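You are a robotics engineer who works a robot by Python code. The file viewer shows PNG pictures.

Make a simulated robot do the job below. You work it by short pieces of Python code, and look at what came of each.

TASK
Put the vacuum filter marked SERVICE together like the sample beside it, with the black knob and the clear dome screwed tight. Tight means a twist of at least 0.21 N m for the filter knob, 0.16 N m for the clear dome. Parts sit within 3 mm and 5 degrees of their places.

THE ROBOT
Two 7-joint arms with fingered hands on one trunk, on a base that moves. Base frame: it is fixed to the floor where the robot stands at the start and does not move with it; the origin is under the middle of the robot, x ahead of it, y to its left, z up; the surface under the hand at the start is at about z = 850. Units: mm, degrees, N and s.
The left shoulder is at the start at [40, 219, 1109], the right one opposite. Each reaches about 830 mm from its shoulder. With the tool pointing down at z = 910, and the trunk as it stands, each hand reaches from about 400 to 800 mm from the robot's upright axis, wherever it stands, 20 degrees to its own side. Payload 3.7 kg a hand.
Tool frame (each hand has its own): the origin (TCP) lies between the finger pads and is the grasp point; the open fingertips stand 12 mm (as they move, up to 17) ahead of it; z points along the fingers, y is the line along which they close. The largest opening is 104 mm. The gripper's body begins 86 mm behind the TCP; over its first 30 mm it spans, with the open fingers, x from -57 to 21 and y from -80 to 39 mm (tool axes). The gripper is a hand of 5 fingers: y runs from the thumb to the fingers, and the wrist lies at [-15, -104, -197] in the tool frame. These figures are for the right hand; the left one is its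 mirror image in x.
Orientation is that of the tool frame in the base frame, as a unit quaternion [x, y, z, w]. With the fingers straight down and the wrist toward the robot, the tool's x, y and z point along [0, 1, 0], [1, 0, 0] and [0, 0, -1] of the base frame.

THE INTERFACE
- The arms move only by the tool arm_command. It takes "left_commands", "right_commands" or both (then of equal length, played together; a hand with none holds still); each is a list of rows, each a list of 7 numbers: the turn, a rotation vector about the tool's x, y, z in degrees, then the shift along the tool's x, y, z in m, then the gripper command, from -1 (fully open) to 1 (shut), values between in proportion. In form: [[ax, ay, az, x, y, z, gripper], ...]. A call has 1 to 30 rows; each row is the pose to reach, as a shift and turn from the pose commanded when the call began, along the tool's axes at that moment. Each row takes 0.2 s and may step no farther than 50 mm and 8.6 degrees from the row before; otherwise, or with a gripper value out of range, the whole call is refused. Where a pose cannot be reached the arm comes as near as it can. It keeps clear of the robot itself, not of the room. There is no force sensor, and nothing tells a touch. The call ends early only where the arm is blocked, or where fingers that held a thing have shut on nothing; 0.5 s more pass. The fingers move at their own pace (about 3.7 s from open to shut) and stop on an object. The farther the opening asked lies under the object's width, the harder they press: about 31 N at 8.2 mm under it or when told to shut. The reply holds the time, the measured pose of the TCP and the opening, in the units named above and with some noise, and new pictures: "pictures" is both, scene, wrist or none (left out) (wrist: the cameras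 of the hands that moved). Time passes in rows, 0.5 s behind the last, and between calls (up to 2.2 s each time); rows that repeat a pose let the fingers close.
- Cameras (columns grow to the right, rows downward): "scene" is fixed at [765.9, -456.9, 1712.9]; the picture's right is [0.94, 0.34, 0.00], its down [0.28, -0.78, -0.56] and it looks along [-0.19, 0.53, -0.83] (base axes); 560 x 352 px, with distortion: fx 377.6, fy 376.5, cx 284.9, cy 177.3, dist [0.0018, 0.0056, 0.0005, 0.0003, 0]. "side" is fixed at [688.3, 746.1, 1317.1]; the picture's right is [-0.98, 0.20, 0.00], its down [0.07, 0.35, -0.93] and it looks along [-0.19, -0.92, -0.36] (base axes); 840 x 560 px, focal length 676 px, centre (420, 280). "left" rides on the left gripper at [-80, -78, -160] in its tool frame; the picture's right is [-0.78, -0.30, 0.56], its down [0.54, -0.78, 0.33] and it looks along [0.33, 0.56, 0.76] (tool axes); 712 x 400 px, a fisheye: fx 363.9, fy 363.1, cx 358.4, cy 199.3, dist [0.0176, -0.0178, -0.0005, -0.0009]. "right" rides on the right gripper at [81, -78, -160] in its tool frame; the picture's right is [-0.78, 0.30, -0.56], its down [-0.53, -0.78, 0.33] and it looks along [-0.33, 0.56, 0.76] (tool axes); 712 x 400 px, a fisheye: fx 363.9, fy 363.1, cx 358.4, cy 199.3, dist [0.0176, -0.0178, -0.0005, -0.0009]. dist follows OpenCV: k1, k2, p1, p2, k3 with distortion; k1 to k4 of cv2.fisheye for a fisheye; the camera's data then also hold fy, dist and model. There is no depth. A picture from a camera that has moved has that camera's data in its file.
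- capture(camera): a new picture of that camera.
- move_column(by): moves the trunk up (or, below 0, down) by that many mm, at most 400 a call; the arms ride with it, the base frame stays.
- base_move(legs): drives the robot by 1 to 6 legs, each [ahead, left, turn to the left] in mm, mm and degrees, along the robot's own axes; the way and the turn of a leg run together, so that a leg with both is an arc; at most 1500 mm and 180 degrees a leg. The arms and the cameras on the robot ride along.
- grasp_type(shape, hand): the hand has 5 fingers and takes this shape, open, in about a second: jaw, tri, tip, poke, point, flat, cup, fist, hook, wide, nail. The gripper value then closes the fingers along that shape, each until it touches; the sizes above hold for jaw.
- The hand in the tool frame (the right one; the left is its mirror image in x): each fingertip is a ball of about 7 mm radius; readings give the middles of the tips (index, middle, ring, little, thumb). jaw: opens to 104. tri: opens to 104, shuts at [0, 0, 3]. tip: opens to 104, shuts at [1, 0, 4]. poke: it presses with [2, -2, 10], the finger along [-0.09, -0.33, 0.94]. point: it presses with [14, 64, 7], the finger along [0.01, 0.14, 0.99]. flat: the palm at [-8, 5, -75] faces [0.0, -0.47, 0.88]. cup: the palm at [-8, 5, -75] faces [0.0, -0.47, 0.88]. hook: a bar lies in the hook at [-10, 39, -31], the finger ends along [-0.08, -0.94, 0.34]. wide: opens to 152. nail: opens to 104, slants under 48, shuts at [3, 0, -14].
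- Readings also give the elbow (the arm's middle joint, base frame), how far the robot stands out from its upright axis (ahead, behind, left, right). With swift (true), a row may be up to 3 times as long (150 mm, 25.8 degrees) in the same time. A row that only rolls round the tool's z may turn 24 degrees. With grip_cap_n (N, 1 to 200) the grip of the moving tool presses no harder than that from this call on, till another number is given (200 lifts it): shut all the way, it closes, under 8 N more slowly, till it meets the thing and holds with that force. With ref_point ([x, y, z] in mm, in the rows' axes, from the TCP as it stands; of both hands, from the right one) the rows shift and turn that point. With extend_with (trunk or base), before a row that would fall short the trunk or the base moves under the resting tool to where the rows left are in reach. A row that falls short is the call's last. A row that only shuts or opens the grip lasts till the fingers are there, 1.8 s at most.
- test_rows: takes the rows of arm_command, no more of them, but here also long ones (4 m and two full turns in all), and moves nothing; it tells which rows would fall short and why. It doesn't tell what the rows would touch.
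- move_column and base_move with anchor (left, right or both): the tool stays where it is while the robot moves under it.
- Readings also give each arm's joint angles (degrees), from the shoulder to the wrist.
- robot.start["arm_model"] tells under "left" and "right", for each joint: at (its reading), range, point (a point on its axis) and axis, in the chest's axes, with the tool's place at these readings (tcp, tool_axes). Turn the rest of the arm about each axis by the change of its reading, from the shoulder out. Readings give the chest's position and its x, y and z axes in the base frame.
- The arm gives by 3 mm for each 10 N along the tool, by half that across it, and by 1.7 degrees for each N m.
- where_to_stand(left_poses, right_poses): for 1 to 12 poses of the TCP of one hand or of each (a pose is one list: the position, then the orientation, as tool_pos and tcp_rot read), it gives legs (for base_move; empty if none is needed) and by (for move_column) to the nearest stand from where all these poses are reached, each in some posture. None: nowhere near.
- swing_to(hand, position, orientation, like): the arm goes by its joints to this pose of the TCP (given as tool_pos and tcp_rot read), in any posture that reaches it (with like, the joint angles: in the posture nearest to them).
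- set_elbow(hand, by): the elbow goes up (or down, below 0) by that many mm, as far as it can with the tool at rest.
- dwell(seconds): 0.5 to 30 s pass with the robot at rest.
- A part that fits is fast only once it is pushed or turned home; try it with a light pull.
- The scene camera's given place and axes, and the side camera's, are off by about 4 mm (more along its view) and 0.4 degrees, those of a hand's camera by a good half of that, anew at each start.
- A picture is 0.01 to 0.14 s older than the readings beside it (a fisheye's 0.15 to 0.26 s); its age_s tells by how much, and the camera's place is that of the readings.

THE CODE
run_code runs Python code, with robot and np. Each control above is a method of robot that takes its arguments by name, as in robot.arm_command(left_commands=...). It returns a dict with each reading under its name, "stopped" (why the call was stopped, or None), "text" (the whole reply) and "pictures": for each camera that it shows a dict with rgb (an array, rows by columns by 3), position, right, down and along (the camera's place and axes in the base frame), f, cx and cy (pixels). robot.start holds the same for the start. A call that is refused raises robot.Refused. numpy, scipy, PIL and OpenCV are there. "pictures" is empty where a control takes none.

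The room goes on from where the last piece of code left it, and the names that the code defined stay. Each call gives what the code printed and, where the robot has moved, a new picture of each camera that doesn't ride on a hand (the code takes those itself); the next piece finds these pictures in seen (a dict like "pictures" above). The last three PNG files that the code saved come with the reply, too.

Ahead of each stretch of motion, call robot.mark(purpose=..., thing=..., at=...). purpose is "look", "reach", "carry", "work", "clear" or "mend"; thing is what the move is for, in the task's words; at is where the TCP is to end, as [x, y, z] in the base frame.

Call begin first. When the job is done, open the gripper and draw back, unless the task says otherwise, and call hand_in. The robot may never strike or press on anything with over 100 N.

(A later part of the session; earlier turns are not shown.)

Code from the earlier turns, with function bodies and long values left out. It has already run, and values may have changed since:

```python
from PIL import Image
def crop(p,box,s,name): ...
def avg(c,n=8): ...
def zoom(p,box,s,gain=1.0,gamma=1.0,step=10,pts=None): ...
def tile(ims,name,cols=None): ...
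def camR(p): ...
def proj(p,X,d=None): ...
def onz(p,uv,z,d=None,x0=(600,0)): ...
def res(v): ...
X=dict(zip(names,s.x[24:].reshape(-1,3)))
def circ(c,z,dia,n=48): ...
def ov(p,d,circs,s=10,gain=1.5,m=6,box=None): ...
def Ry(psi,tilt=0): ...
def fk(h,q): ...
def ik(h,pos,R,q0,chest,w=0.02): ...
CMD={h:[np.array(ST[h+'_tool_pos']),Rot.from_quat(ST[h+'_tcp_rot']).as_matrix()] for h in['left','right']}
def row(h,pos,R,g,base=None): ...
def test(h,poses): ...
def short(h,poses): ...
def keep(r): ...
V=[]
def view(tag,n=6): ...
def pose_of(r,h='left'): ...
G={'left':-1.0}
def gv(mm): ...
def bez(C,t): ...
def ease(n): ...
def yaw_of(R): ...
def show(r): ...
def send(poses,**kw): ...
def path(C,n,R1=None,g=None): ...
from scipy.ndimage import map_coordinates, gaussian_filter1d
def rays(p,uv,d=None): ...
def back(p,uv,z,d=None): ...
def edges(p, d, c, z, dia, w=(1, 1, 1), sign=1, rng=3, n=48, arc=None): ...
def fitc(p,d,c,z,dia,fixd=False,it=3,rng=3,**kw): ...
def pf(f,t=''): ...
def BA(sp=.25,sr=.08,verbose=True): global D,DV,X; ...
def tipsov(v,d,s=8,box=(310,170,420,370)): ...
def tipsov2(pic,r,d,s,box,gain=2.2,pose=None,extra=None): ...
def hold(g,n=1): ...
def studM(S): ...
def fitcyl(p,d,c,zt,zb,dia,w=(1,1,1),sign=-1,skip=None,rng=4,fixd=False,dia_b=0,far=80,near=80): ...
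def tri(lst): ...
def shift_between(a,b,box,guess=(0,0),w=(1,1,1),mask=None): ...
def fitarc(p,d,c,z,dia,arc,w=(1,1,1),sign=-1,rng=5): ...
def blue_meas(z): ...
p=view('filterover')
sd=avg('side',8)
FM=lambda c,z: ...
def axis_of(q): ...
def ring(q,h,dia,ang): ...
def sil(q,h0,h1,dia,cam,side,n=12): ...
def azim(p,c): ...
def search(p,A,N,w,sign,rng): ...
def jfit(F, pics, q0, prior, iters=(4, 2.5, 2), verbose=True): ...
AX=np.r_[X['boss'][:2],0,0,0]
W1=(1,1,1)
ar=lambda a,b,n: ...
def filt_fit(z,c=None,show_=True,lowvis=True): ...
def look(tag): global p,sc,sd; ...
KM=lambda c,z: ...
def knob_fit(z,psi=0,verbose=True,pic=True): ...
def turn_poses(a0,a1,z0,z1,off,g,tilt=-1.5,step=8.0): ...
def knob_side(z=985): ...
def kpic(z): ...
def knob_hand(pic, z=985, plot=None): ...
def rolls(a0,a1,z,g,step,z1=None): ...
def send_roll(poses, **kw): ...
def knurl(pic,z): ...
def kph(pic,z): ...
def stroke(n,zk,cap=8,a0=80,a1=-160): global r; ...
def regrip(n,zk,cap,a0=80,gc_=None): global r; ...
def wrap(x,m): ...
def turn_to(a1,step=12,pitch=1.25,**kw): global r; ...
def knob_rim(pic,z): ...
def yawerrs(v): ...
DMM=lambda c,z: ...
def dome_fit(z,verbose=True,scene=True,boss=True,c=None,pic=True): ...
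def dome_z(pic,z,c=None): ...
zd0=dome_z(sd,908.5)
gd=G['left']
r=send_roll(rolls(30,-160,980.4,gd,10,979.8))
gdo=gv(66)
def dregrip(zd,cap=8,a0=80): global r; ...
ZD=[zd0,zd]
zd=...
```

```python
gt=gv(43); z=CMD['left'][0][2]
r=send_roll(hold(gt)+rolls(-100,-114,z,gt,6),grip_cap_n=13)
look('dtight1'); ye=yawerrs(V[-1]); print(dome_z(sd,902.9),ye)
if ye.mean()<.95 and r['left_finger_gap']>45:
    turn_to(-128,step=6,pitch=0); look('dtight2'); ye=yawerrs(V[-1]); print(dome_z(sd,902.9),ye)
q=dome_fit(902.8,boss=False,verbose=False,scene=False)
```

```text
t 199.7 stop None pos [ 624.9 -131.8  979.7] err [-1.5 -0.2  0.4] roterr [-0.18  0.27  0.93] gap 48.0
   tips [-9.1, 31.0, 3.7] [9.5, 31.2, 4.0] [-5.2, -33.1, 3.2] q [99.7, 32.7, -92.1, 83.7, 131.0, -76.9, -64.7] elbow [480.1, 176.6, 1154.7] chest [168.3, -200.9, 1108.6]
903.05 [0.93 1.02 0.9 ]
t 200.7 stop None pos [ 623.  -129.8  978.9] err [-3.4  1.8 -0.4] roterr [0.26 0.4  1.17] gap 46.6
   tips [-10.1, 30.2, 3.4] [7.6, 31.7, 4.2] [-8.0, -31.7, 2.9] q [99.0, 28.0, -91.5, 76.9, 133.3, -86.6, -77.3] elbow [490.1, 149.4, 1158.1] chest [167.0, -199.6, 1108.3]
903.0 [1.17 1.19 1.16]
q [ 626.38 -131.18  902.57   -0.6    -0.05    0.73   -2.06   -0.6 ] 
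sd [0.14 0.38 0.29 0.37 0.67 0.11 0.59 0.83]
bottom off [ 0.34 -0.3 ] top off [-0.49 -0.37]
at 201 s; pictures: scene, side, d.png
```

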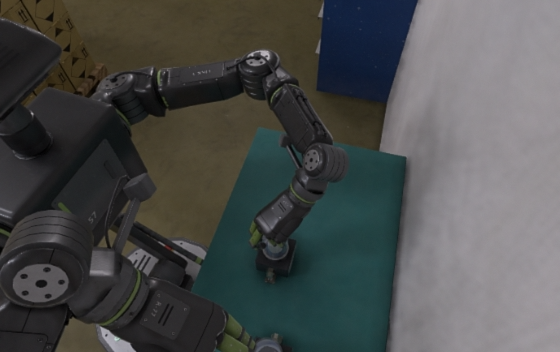

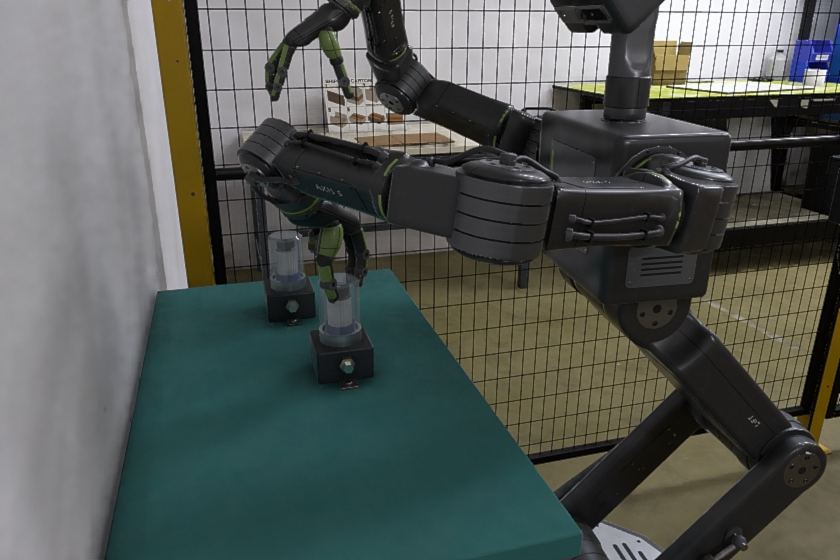

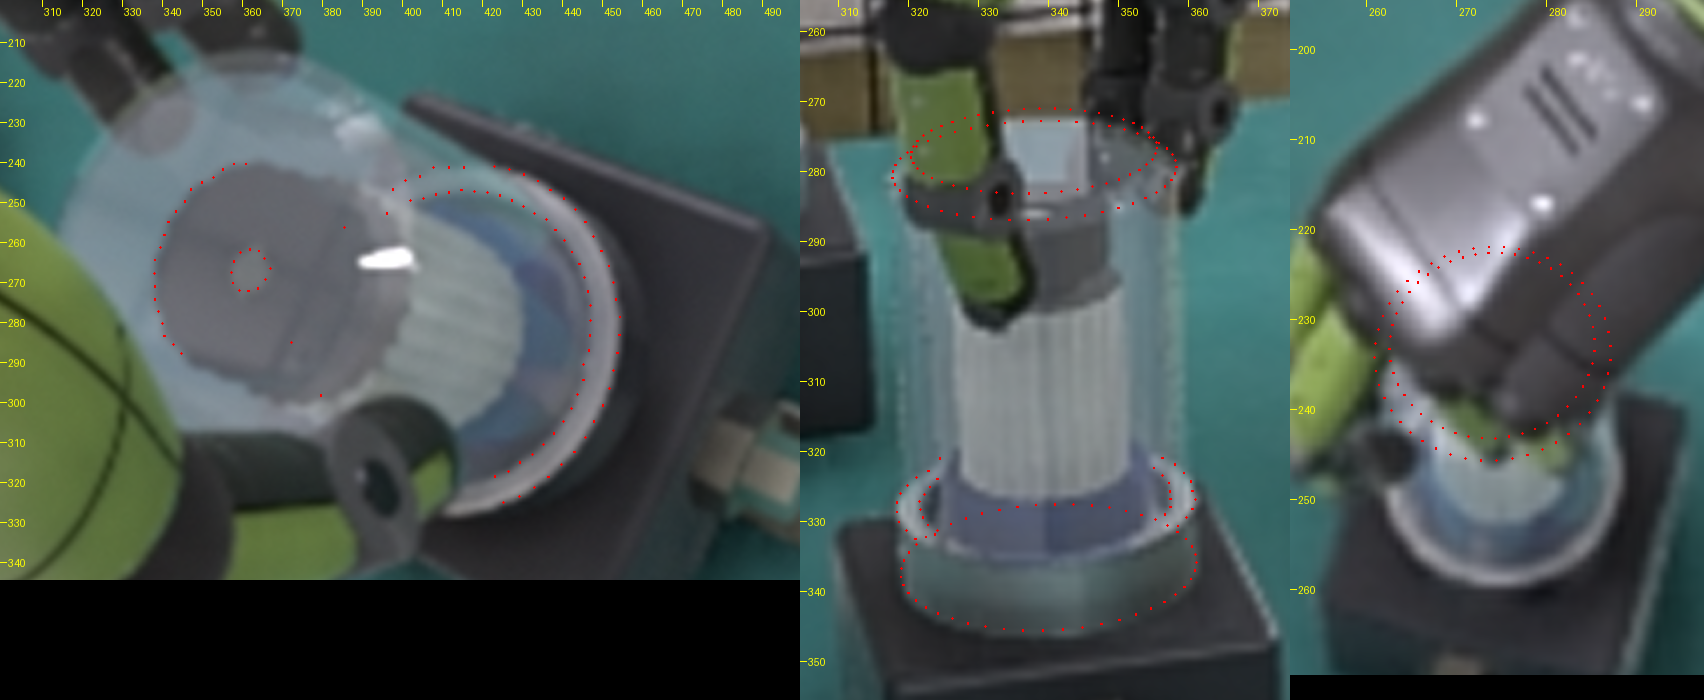

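```python
sd=avg('side',12)
def rimz(pic,c,z,dia,w,sign,half=35,rng=2):
    as_=azim(pic,c); E=edges(pic,DV['side'],c,z,dia,w,sign,rng,120,[(as_+180-half,as_+180+half)])
    zs=np.arange(z-4,z+4,.02); e=[np.median(np.linalg.norm(back(pic,E,zz,DV['side'])[:,:2]-c[:2],axis=1))-dia/2 for zz in zs]; return round(float(zs[np.argmin(np.abs(e))]),2)
for n,c in (('service',AX),('sample',X['smknob'])):
    a=rimz(sd,c,925.5,34,(1,1,0),-1); b=rimz(sd,c,902,59.6,(0,1,0),-1); k=rimz(sd,c,965.5,34,W1,1); print(n,'element bottom',a,'top',k,'dome bottom',b,'diff',round(a-b,2))
tile([zoom(sd,(305,262,378,362),9,1.8),zoom(sd,(258,222,318,304),11,1.8)],'e.png')
```

```text
service element bottom 925.34 top 965.04 dome bottom 901.22 diff 24.12
sample element bottom 926.22 top 966.56 dome bottom 902.0 diff 24.22
at 201 s; pictures: e.png
```

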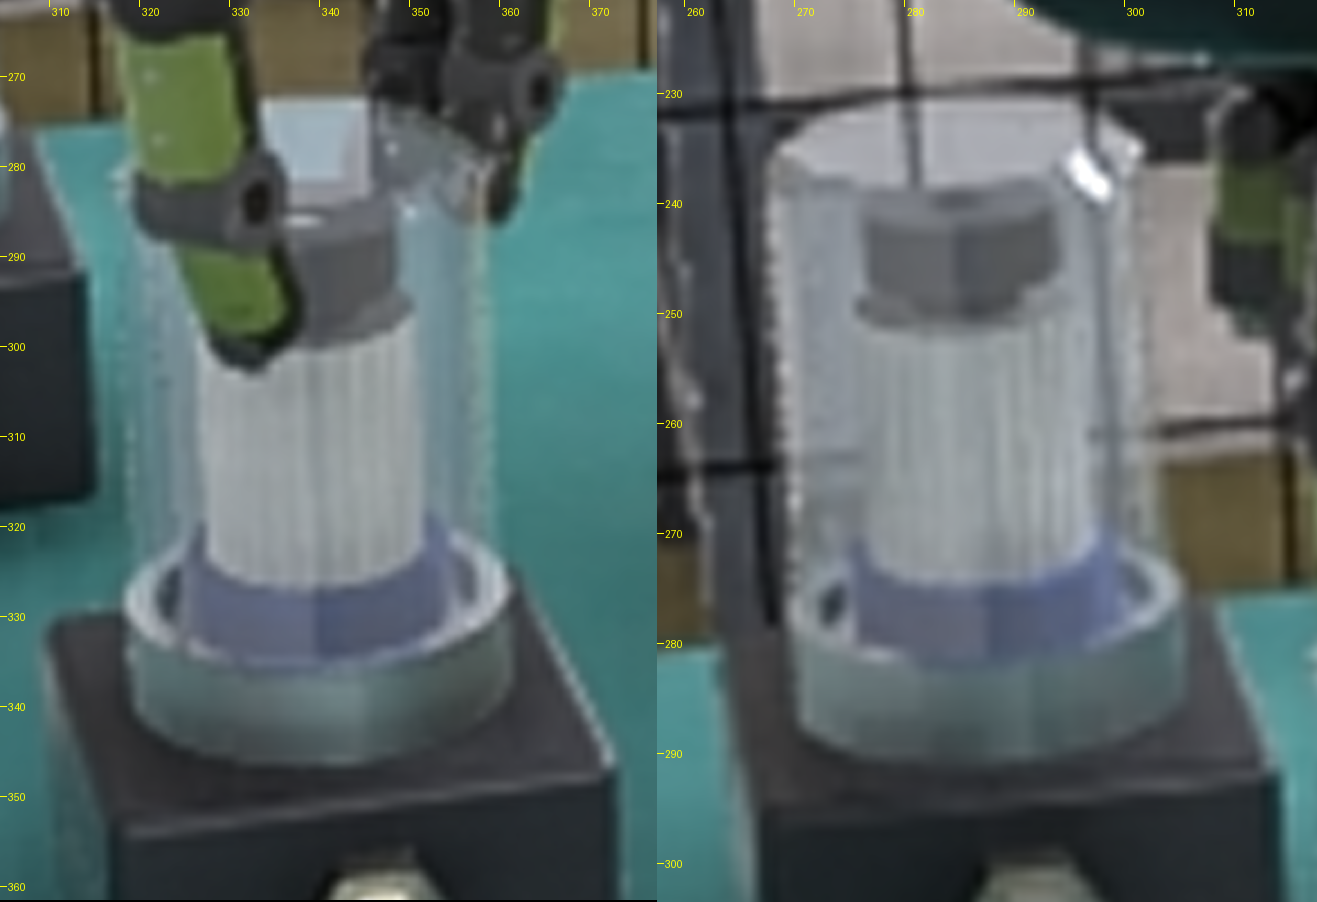

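```python
c=CMD['left'][0]; Rn=CMD['left'][1]
up=[(c+[0,0,dz],Rn,-1.0) for dz in (5,16,32)]
sv=CMD['left']; CMD['left']=[up[-1][0],Rn]
go=path([(622,-120,1090),(540,20,1120)],11,Ry(-70),-1.0)
CMD['left']=sv
t=test('left',[(a,b) for a,b,_ in up+go]); print(t.split('\n')[0]); assert t.startswith('every')
robot.mark(purpose='clear',thing='clear dome',at=[540,20,1120])
r=send(hold(gv(74))+up+go)
look('end')
for n,c in (('service',AX),('sample',X['smknob'])):
    a=rimz(sd,c,925.5,34,(1,1,0),-1); b=rimz(sd,c,902,59.6,(0,1,0),-1); k=rimz(sd,c,981,28.3,W1,-1,rng=1.5); print(n,'element bottom',a,'knob top',k,'dome bottom',b)
tile([zoom(sd,(300,262,380,392),8,1.8),zoom(sd,(255,222,321,328),10,1.8)],'f.png')
Image.fromarray(p['rgb']).resize((1424,800),Image.BICUBIC).save('g.png')
vv=[v for v in V if v['tag']=='bluehome'][0]['p']; zoom(vv,(370,280,520,400),7,1.8).save('h.png')
```

```text
every row is in reach
t 205.8 stop None pos [ 538.6   19.3 1121.1] err [-1.4 -0.7  1.1] roterr [ 0.11  0.02 -0.19] gap 103.1
   tips [-8.9, 59.0, 3.0] [9.6, 59.0, 3.7] [-0.1, -59.9, 2.0] q [126.3, 66.9, -92.5, 108.9, 128.7, -79.4, -21.6] elbow [322.2, 303.4, 1194.0] chest [167.8, -199.4, 1108.2]
service element bottom 925.34 knob top 980.64 dome bottom 901.22
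sample element bottom 926.22 knob top 982.04 dome bottom 902.0
at 206 s; pictures: scene, side, f.png, g.png, h.png
```

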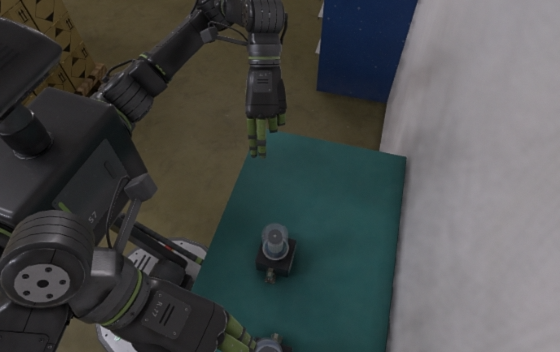

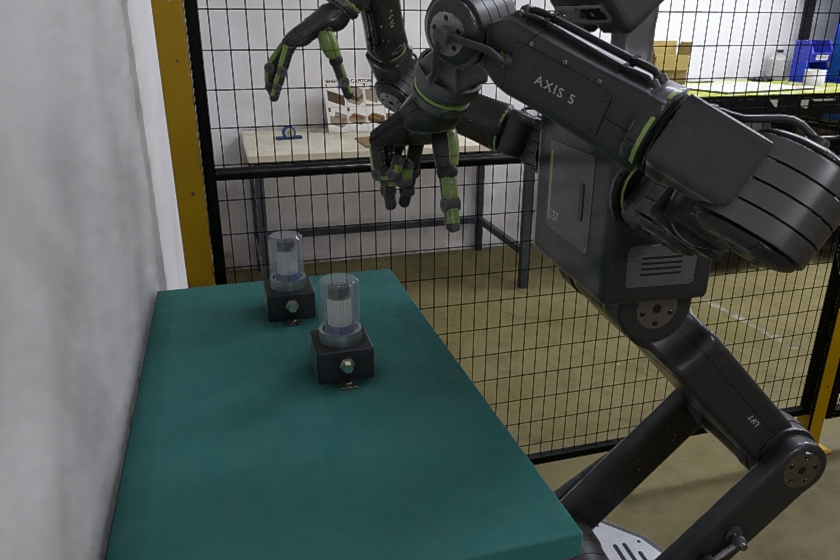

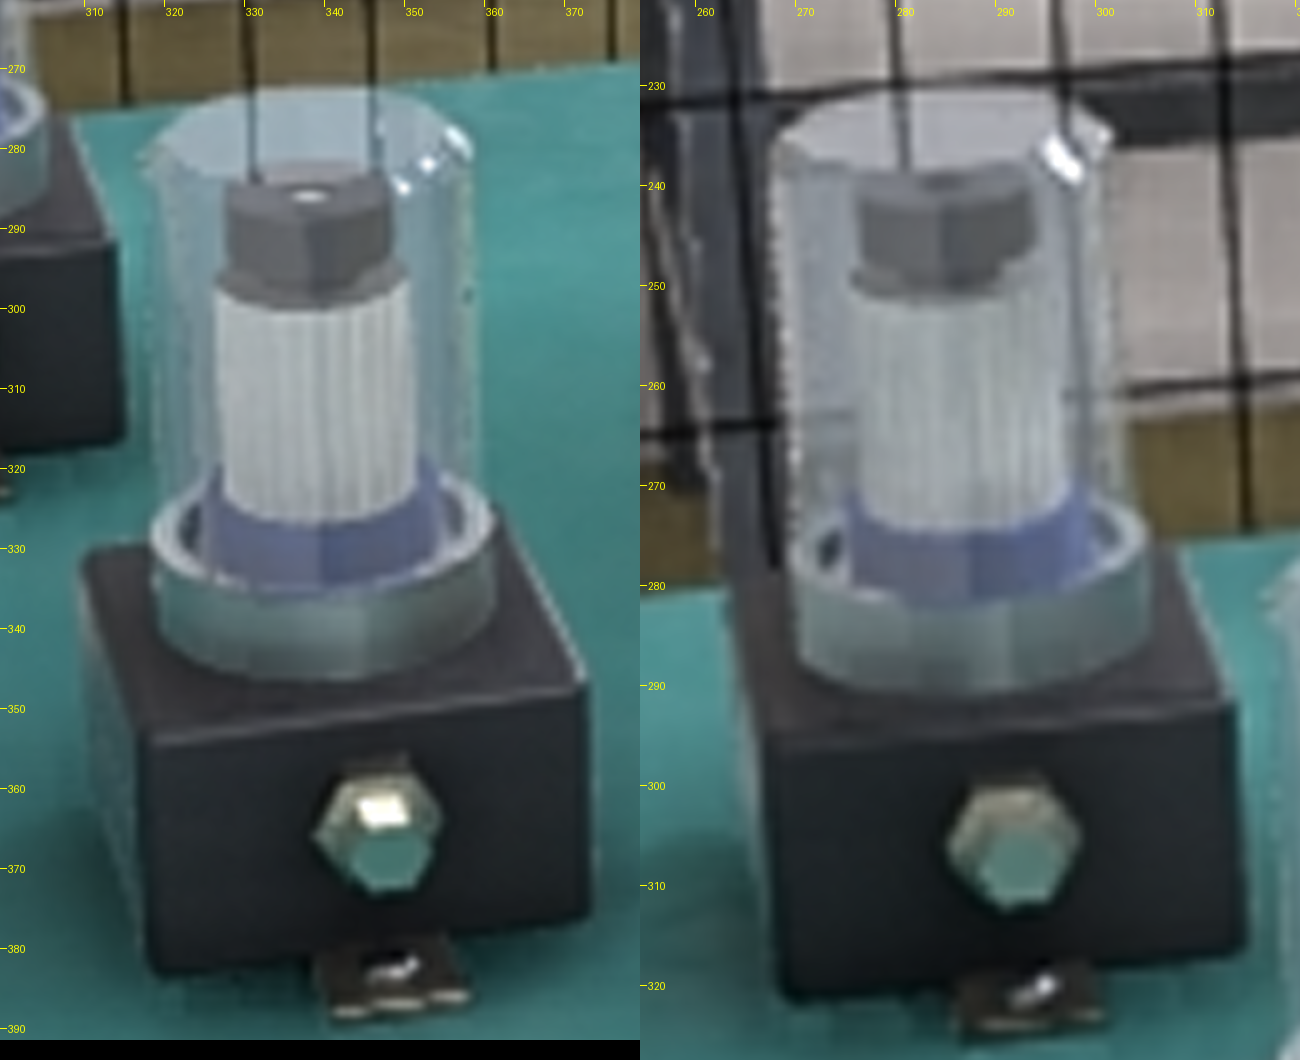

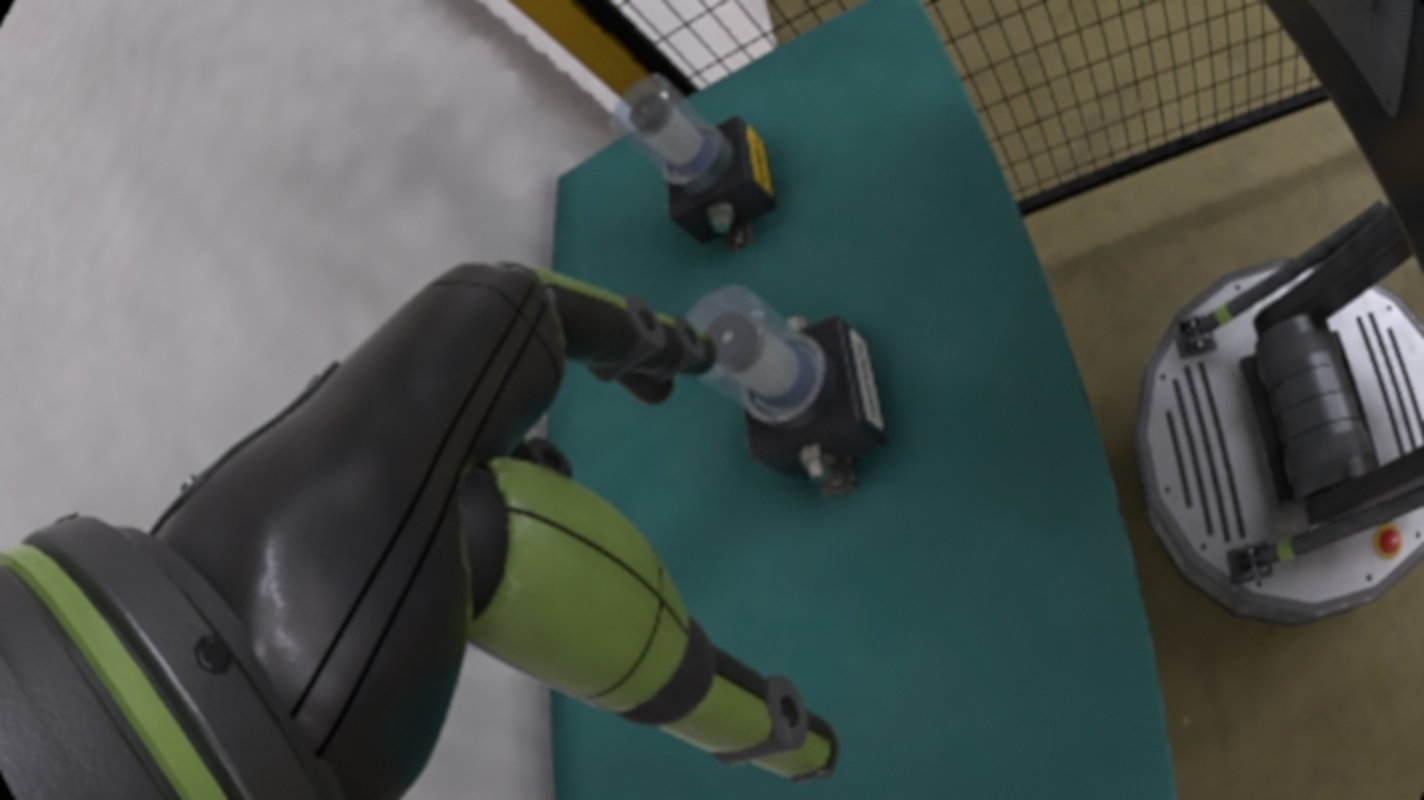

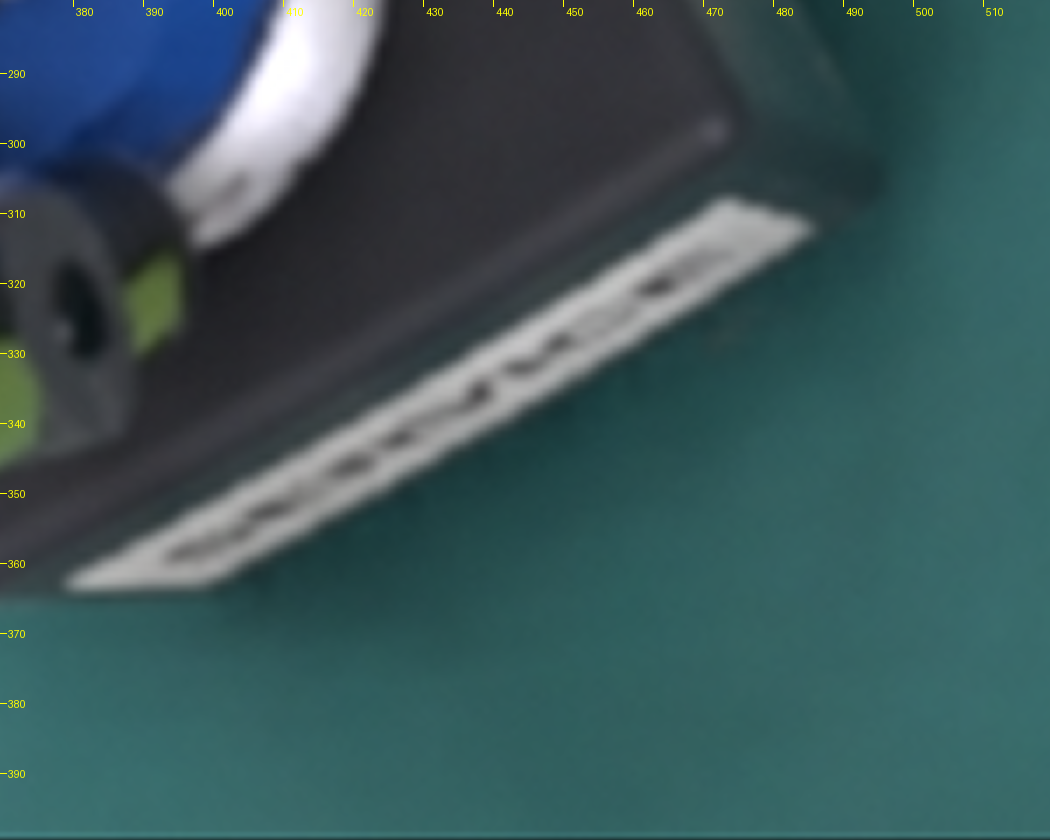

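Request:
hand_in()

```text
Handed in.
```

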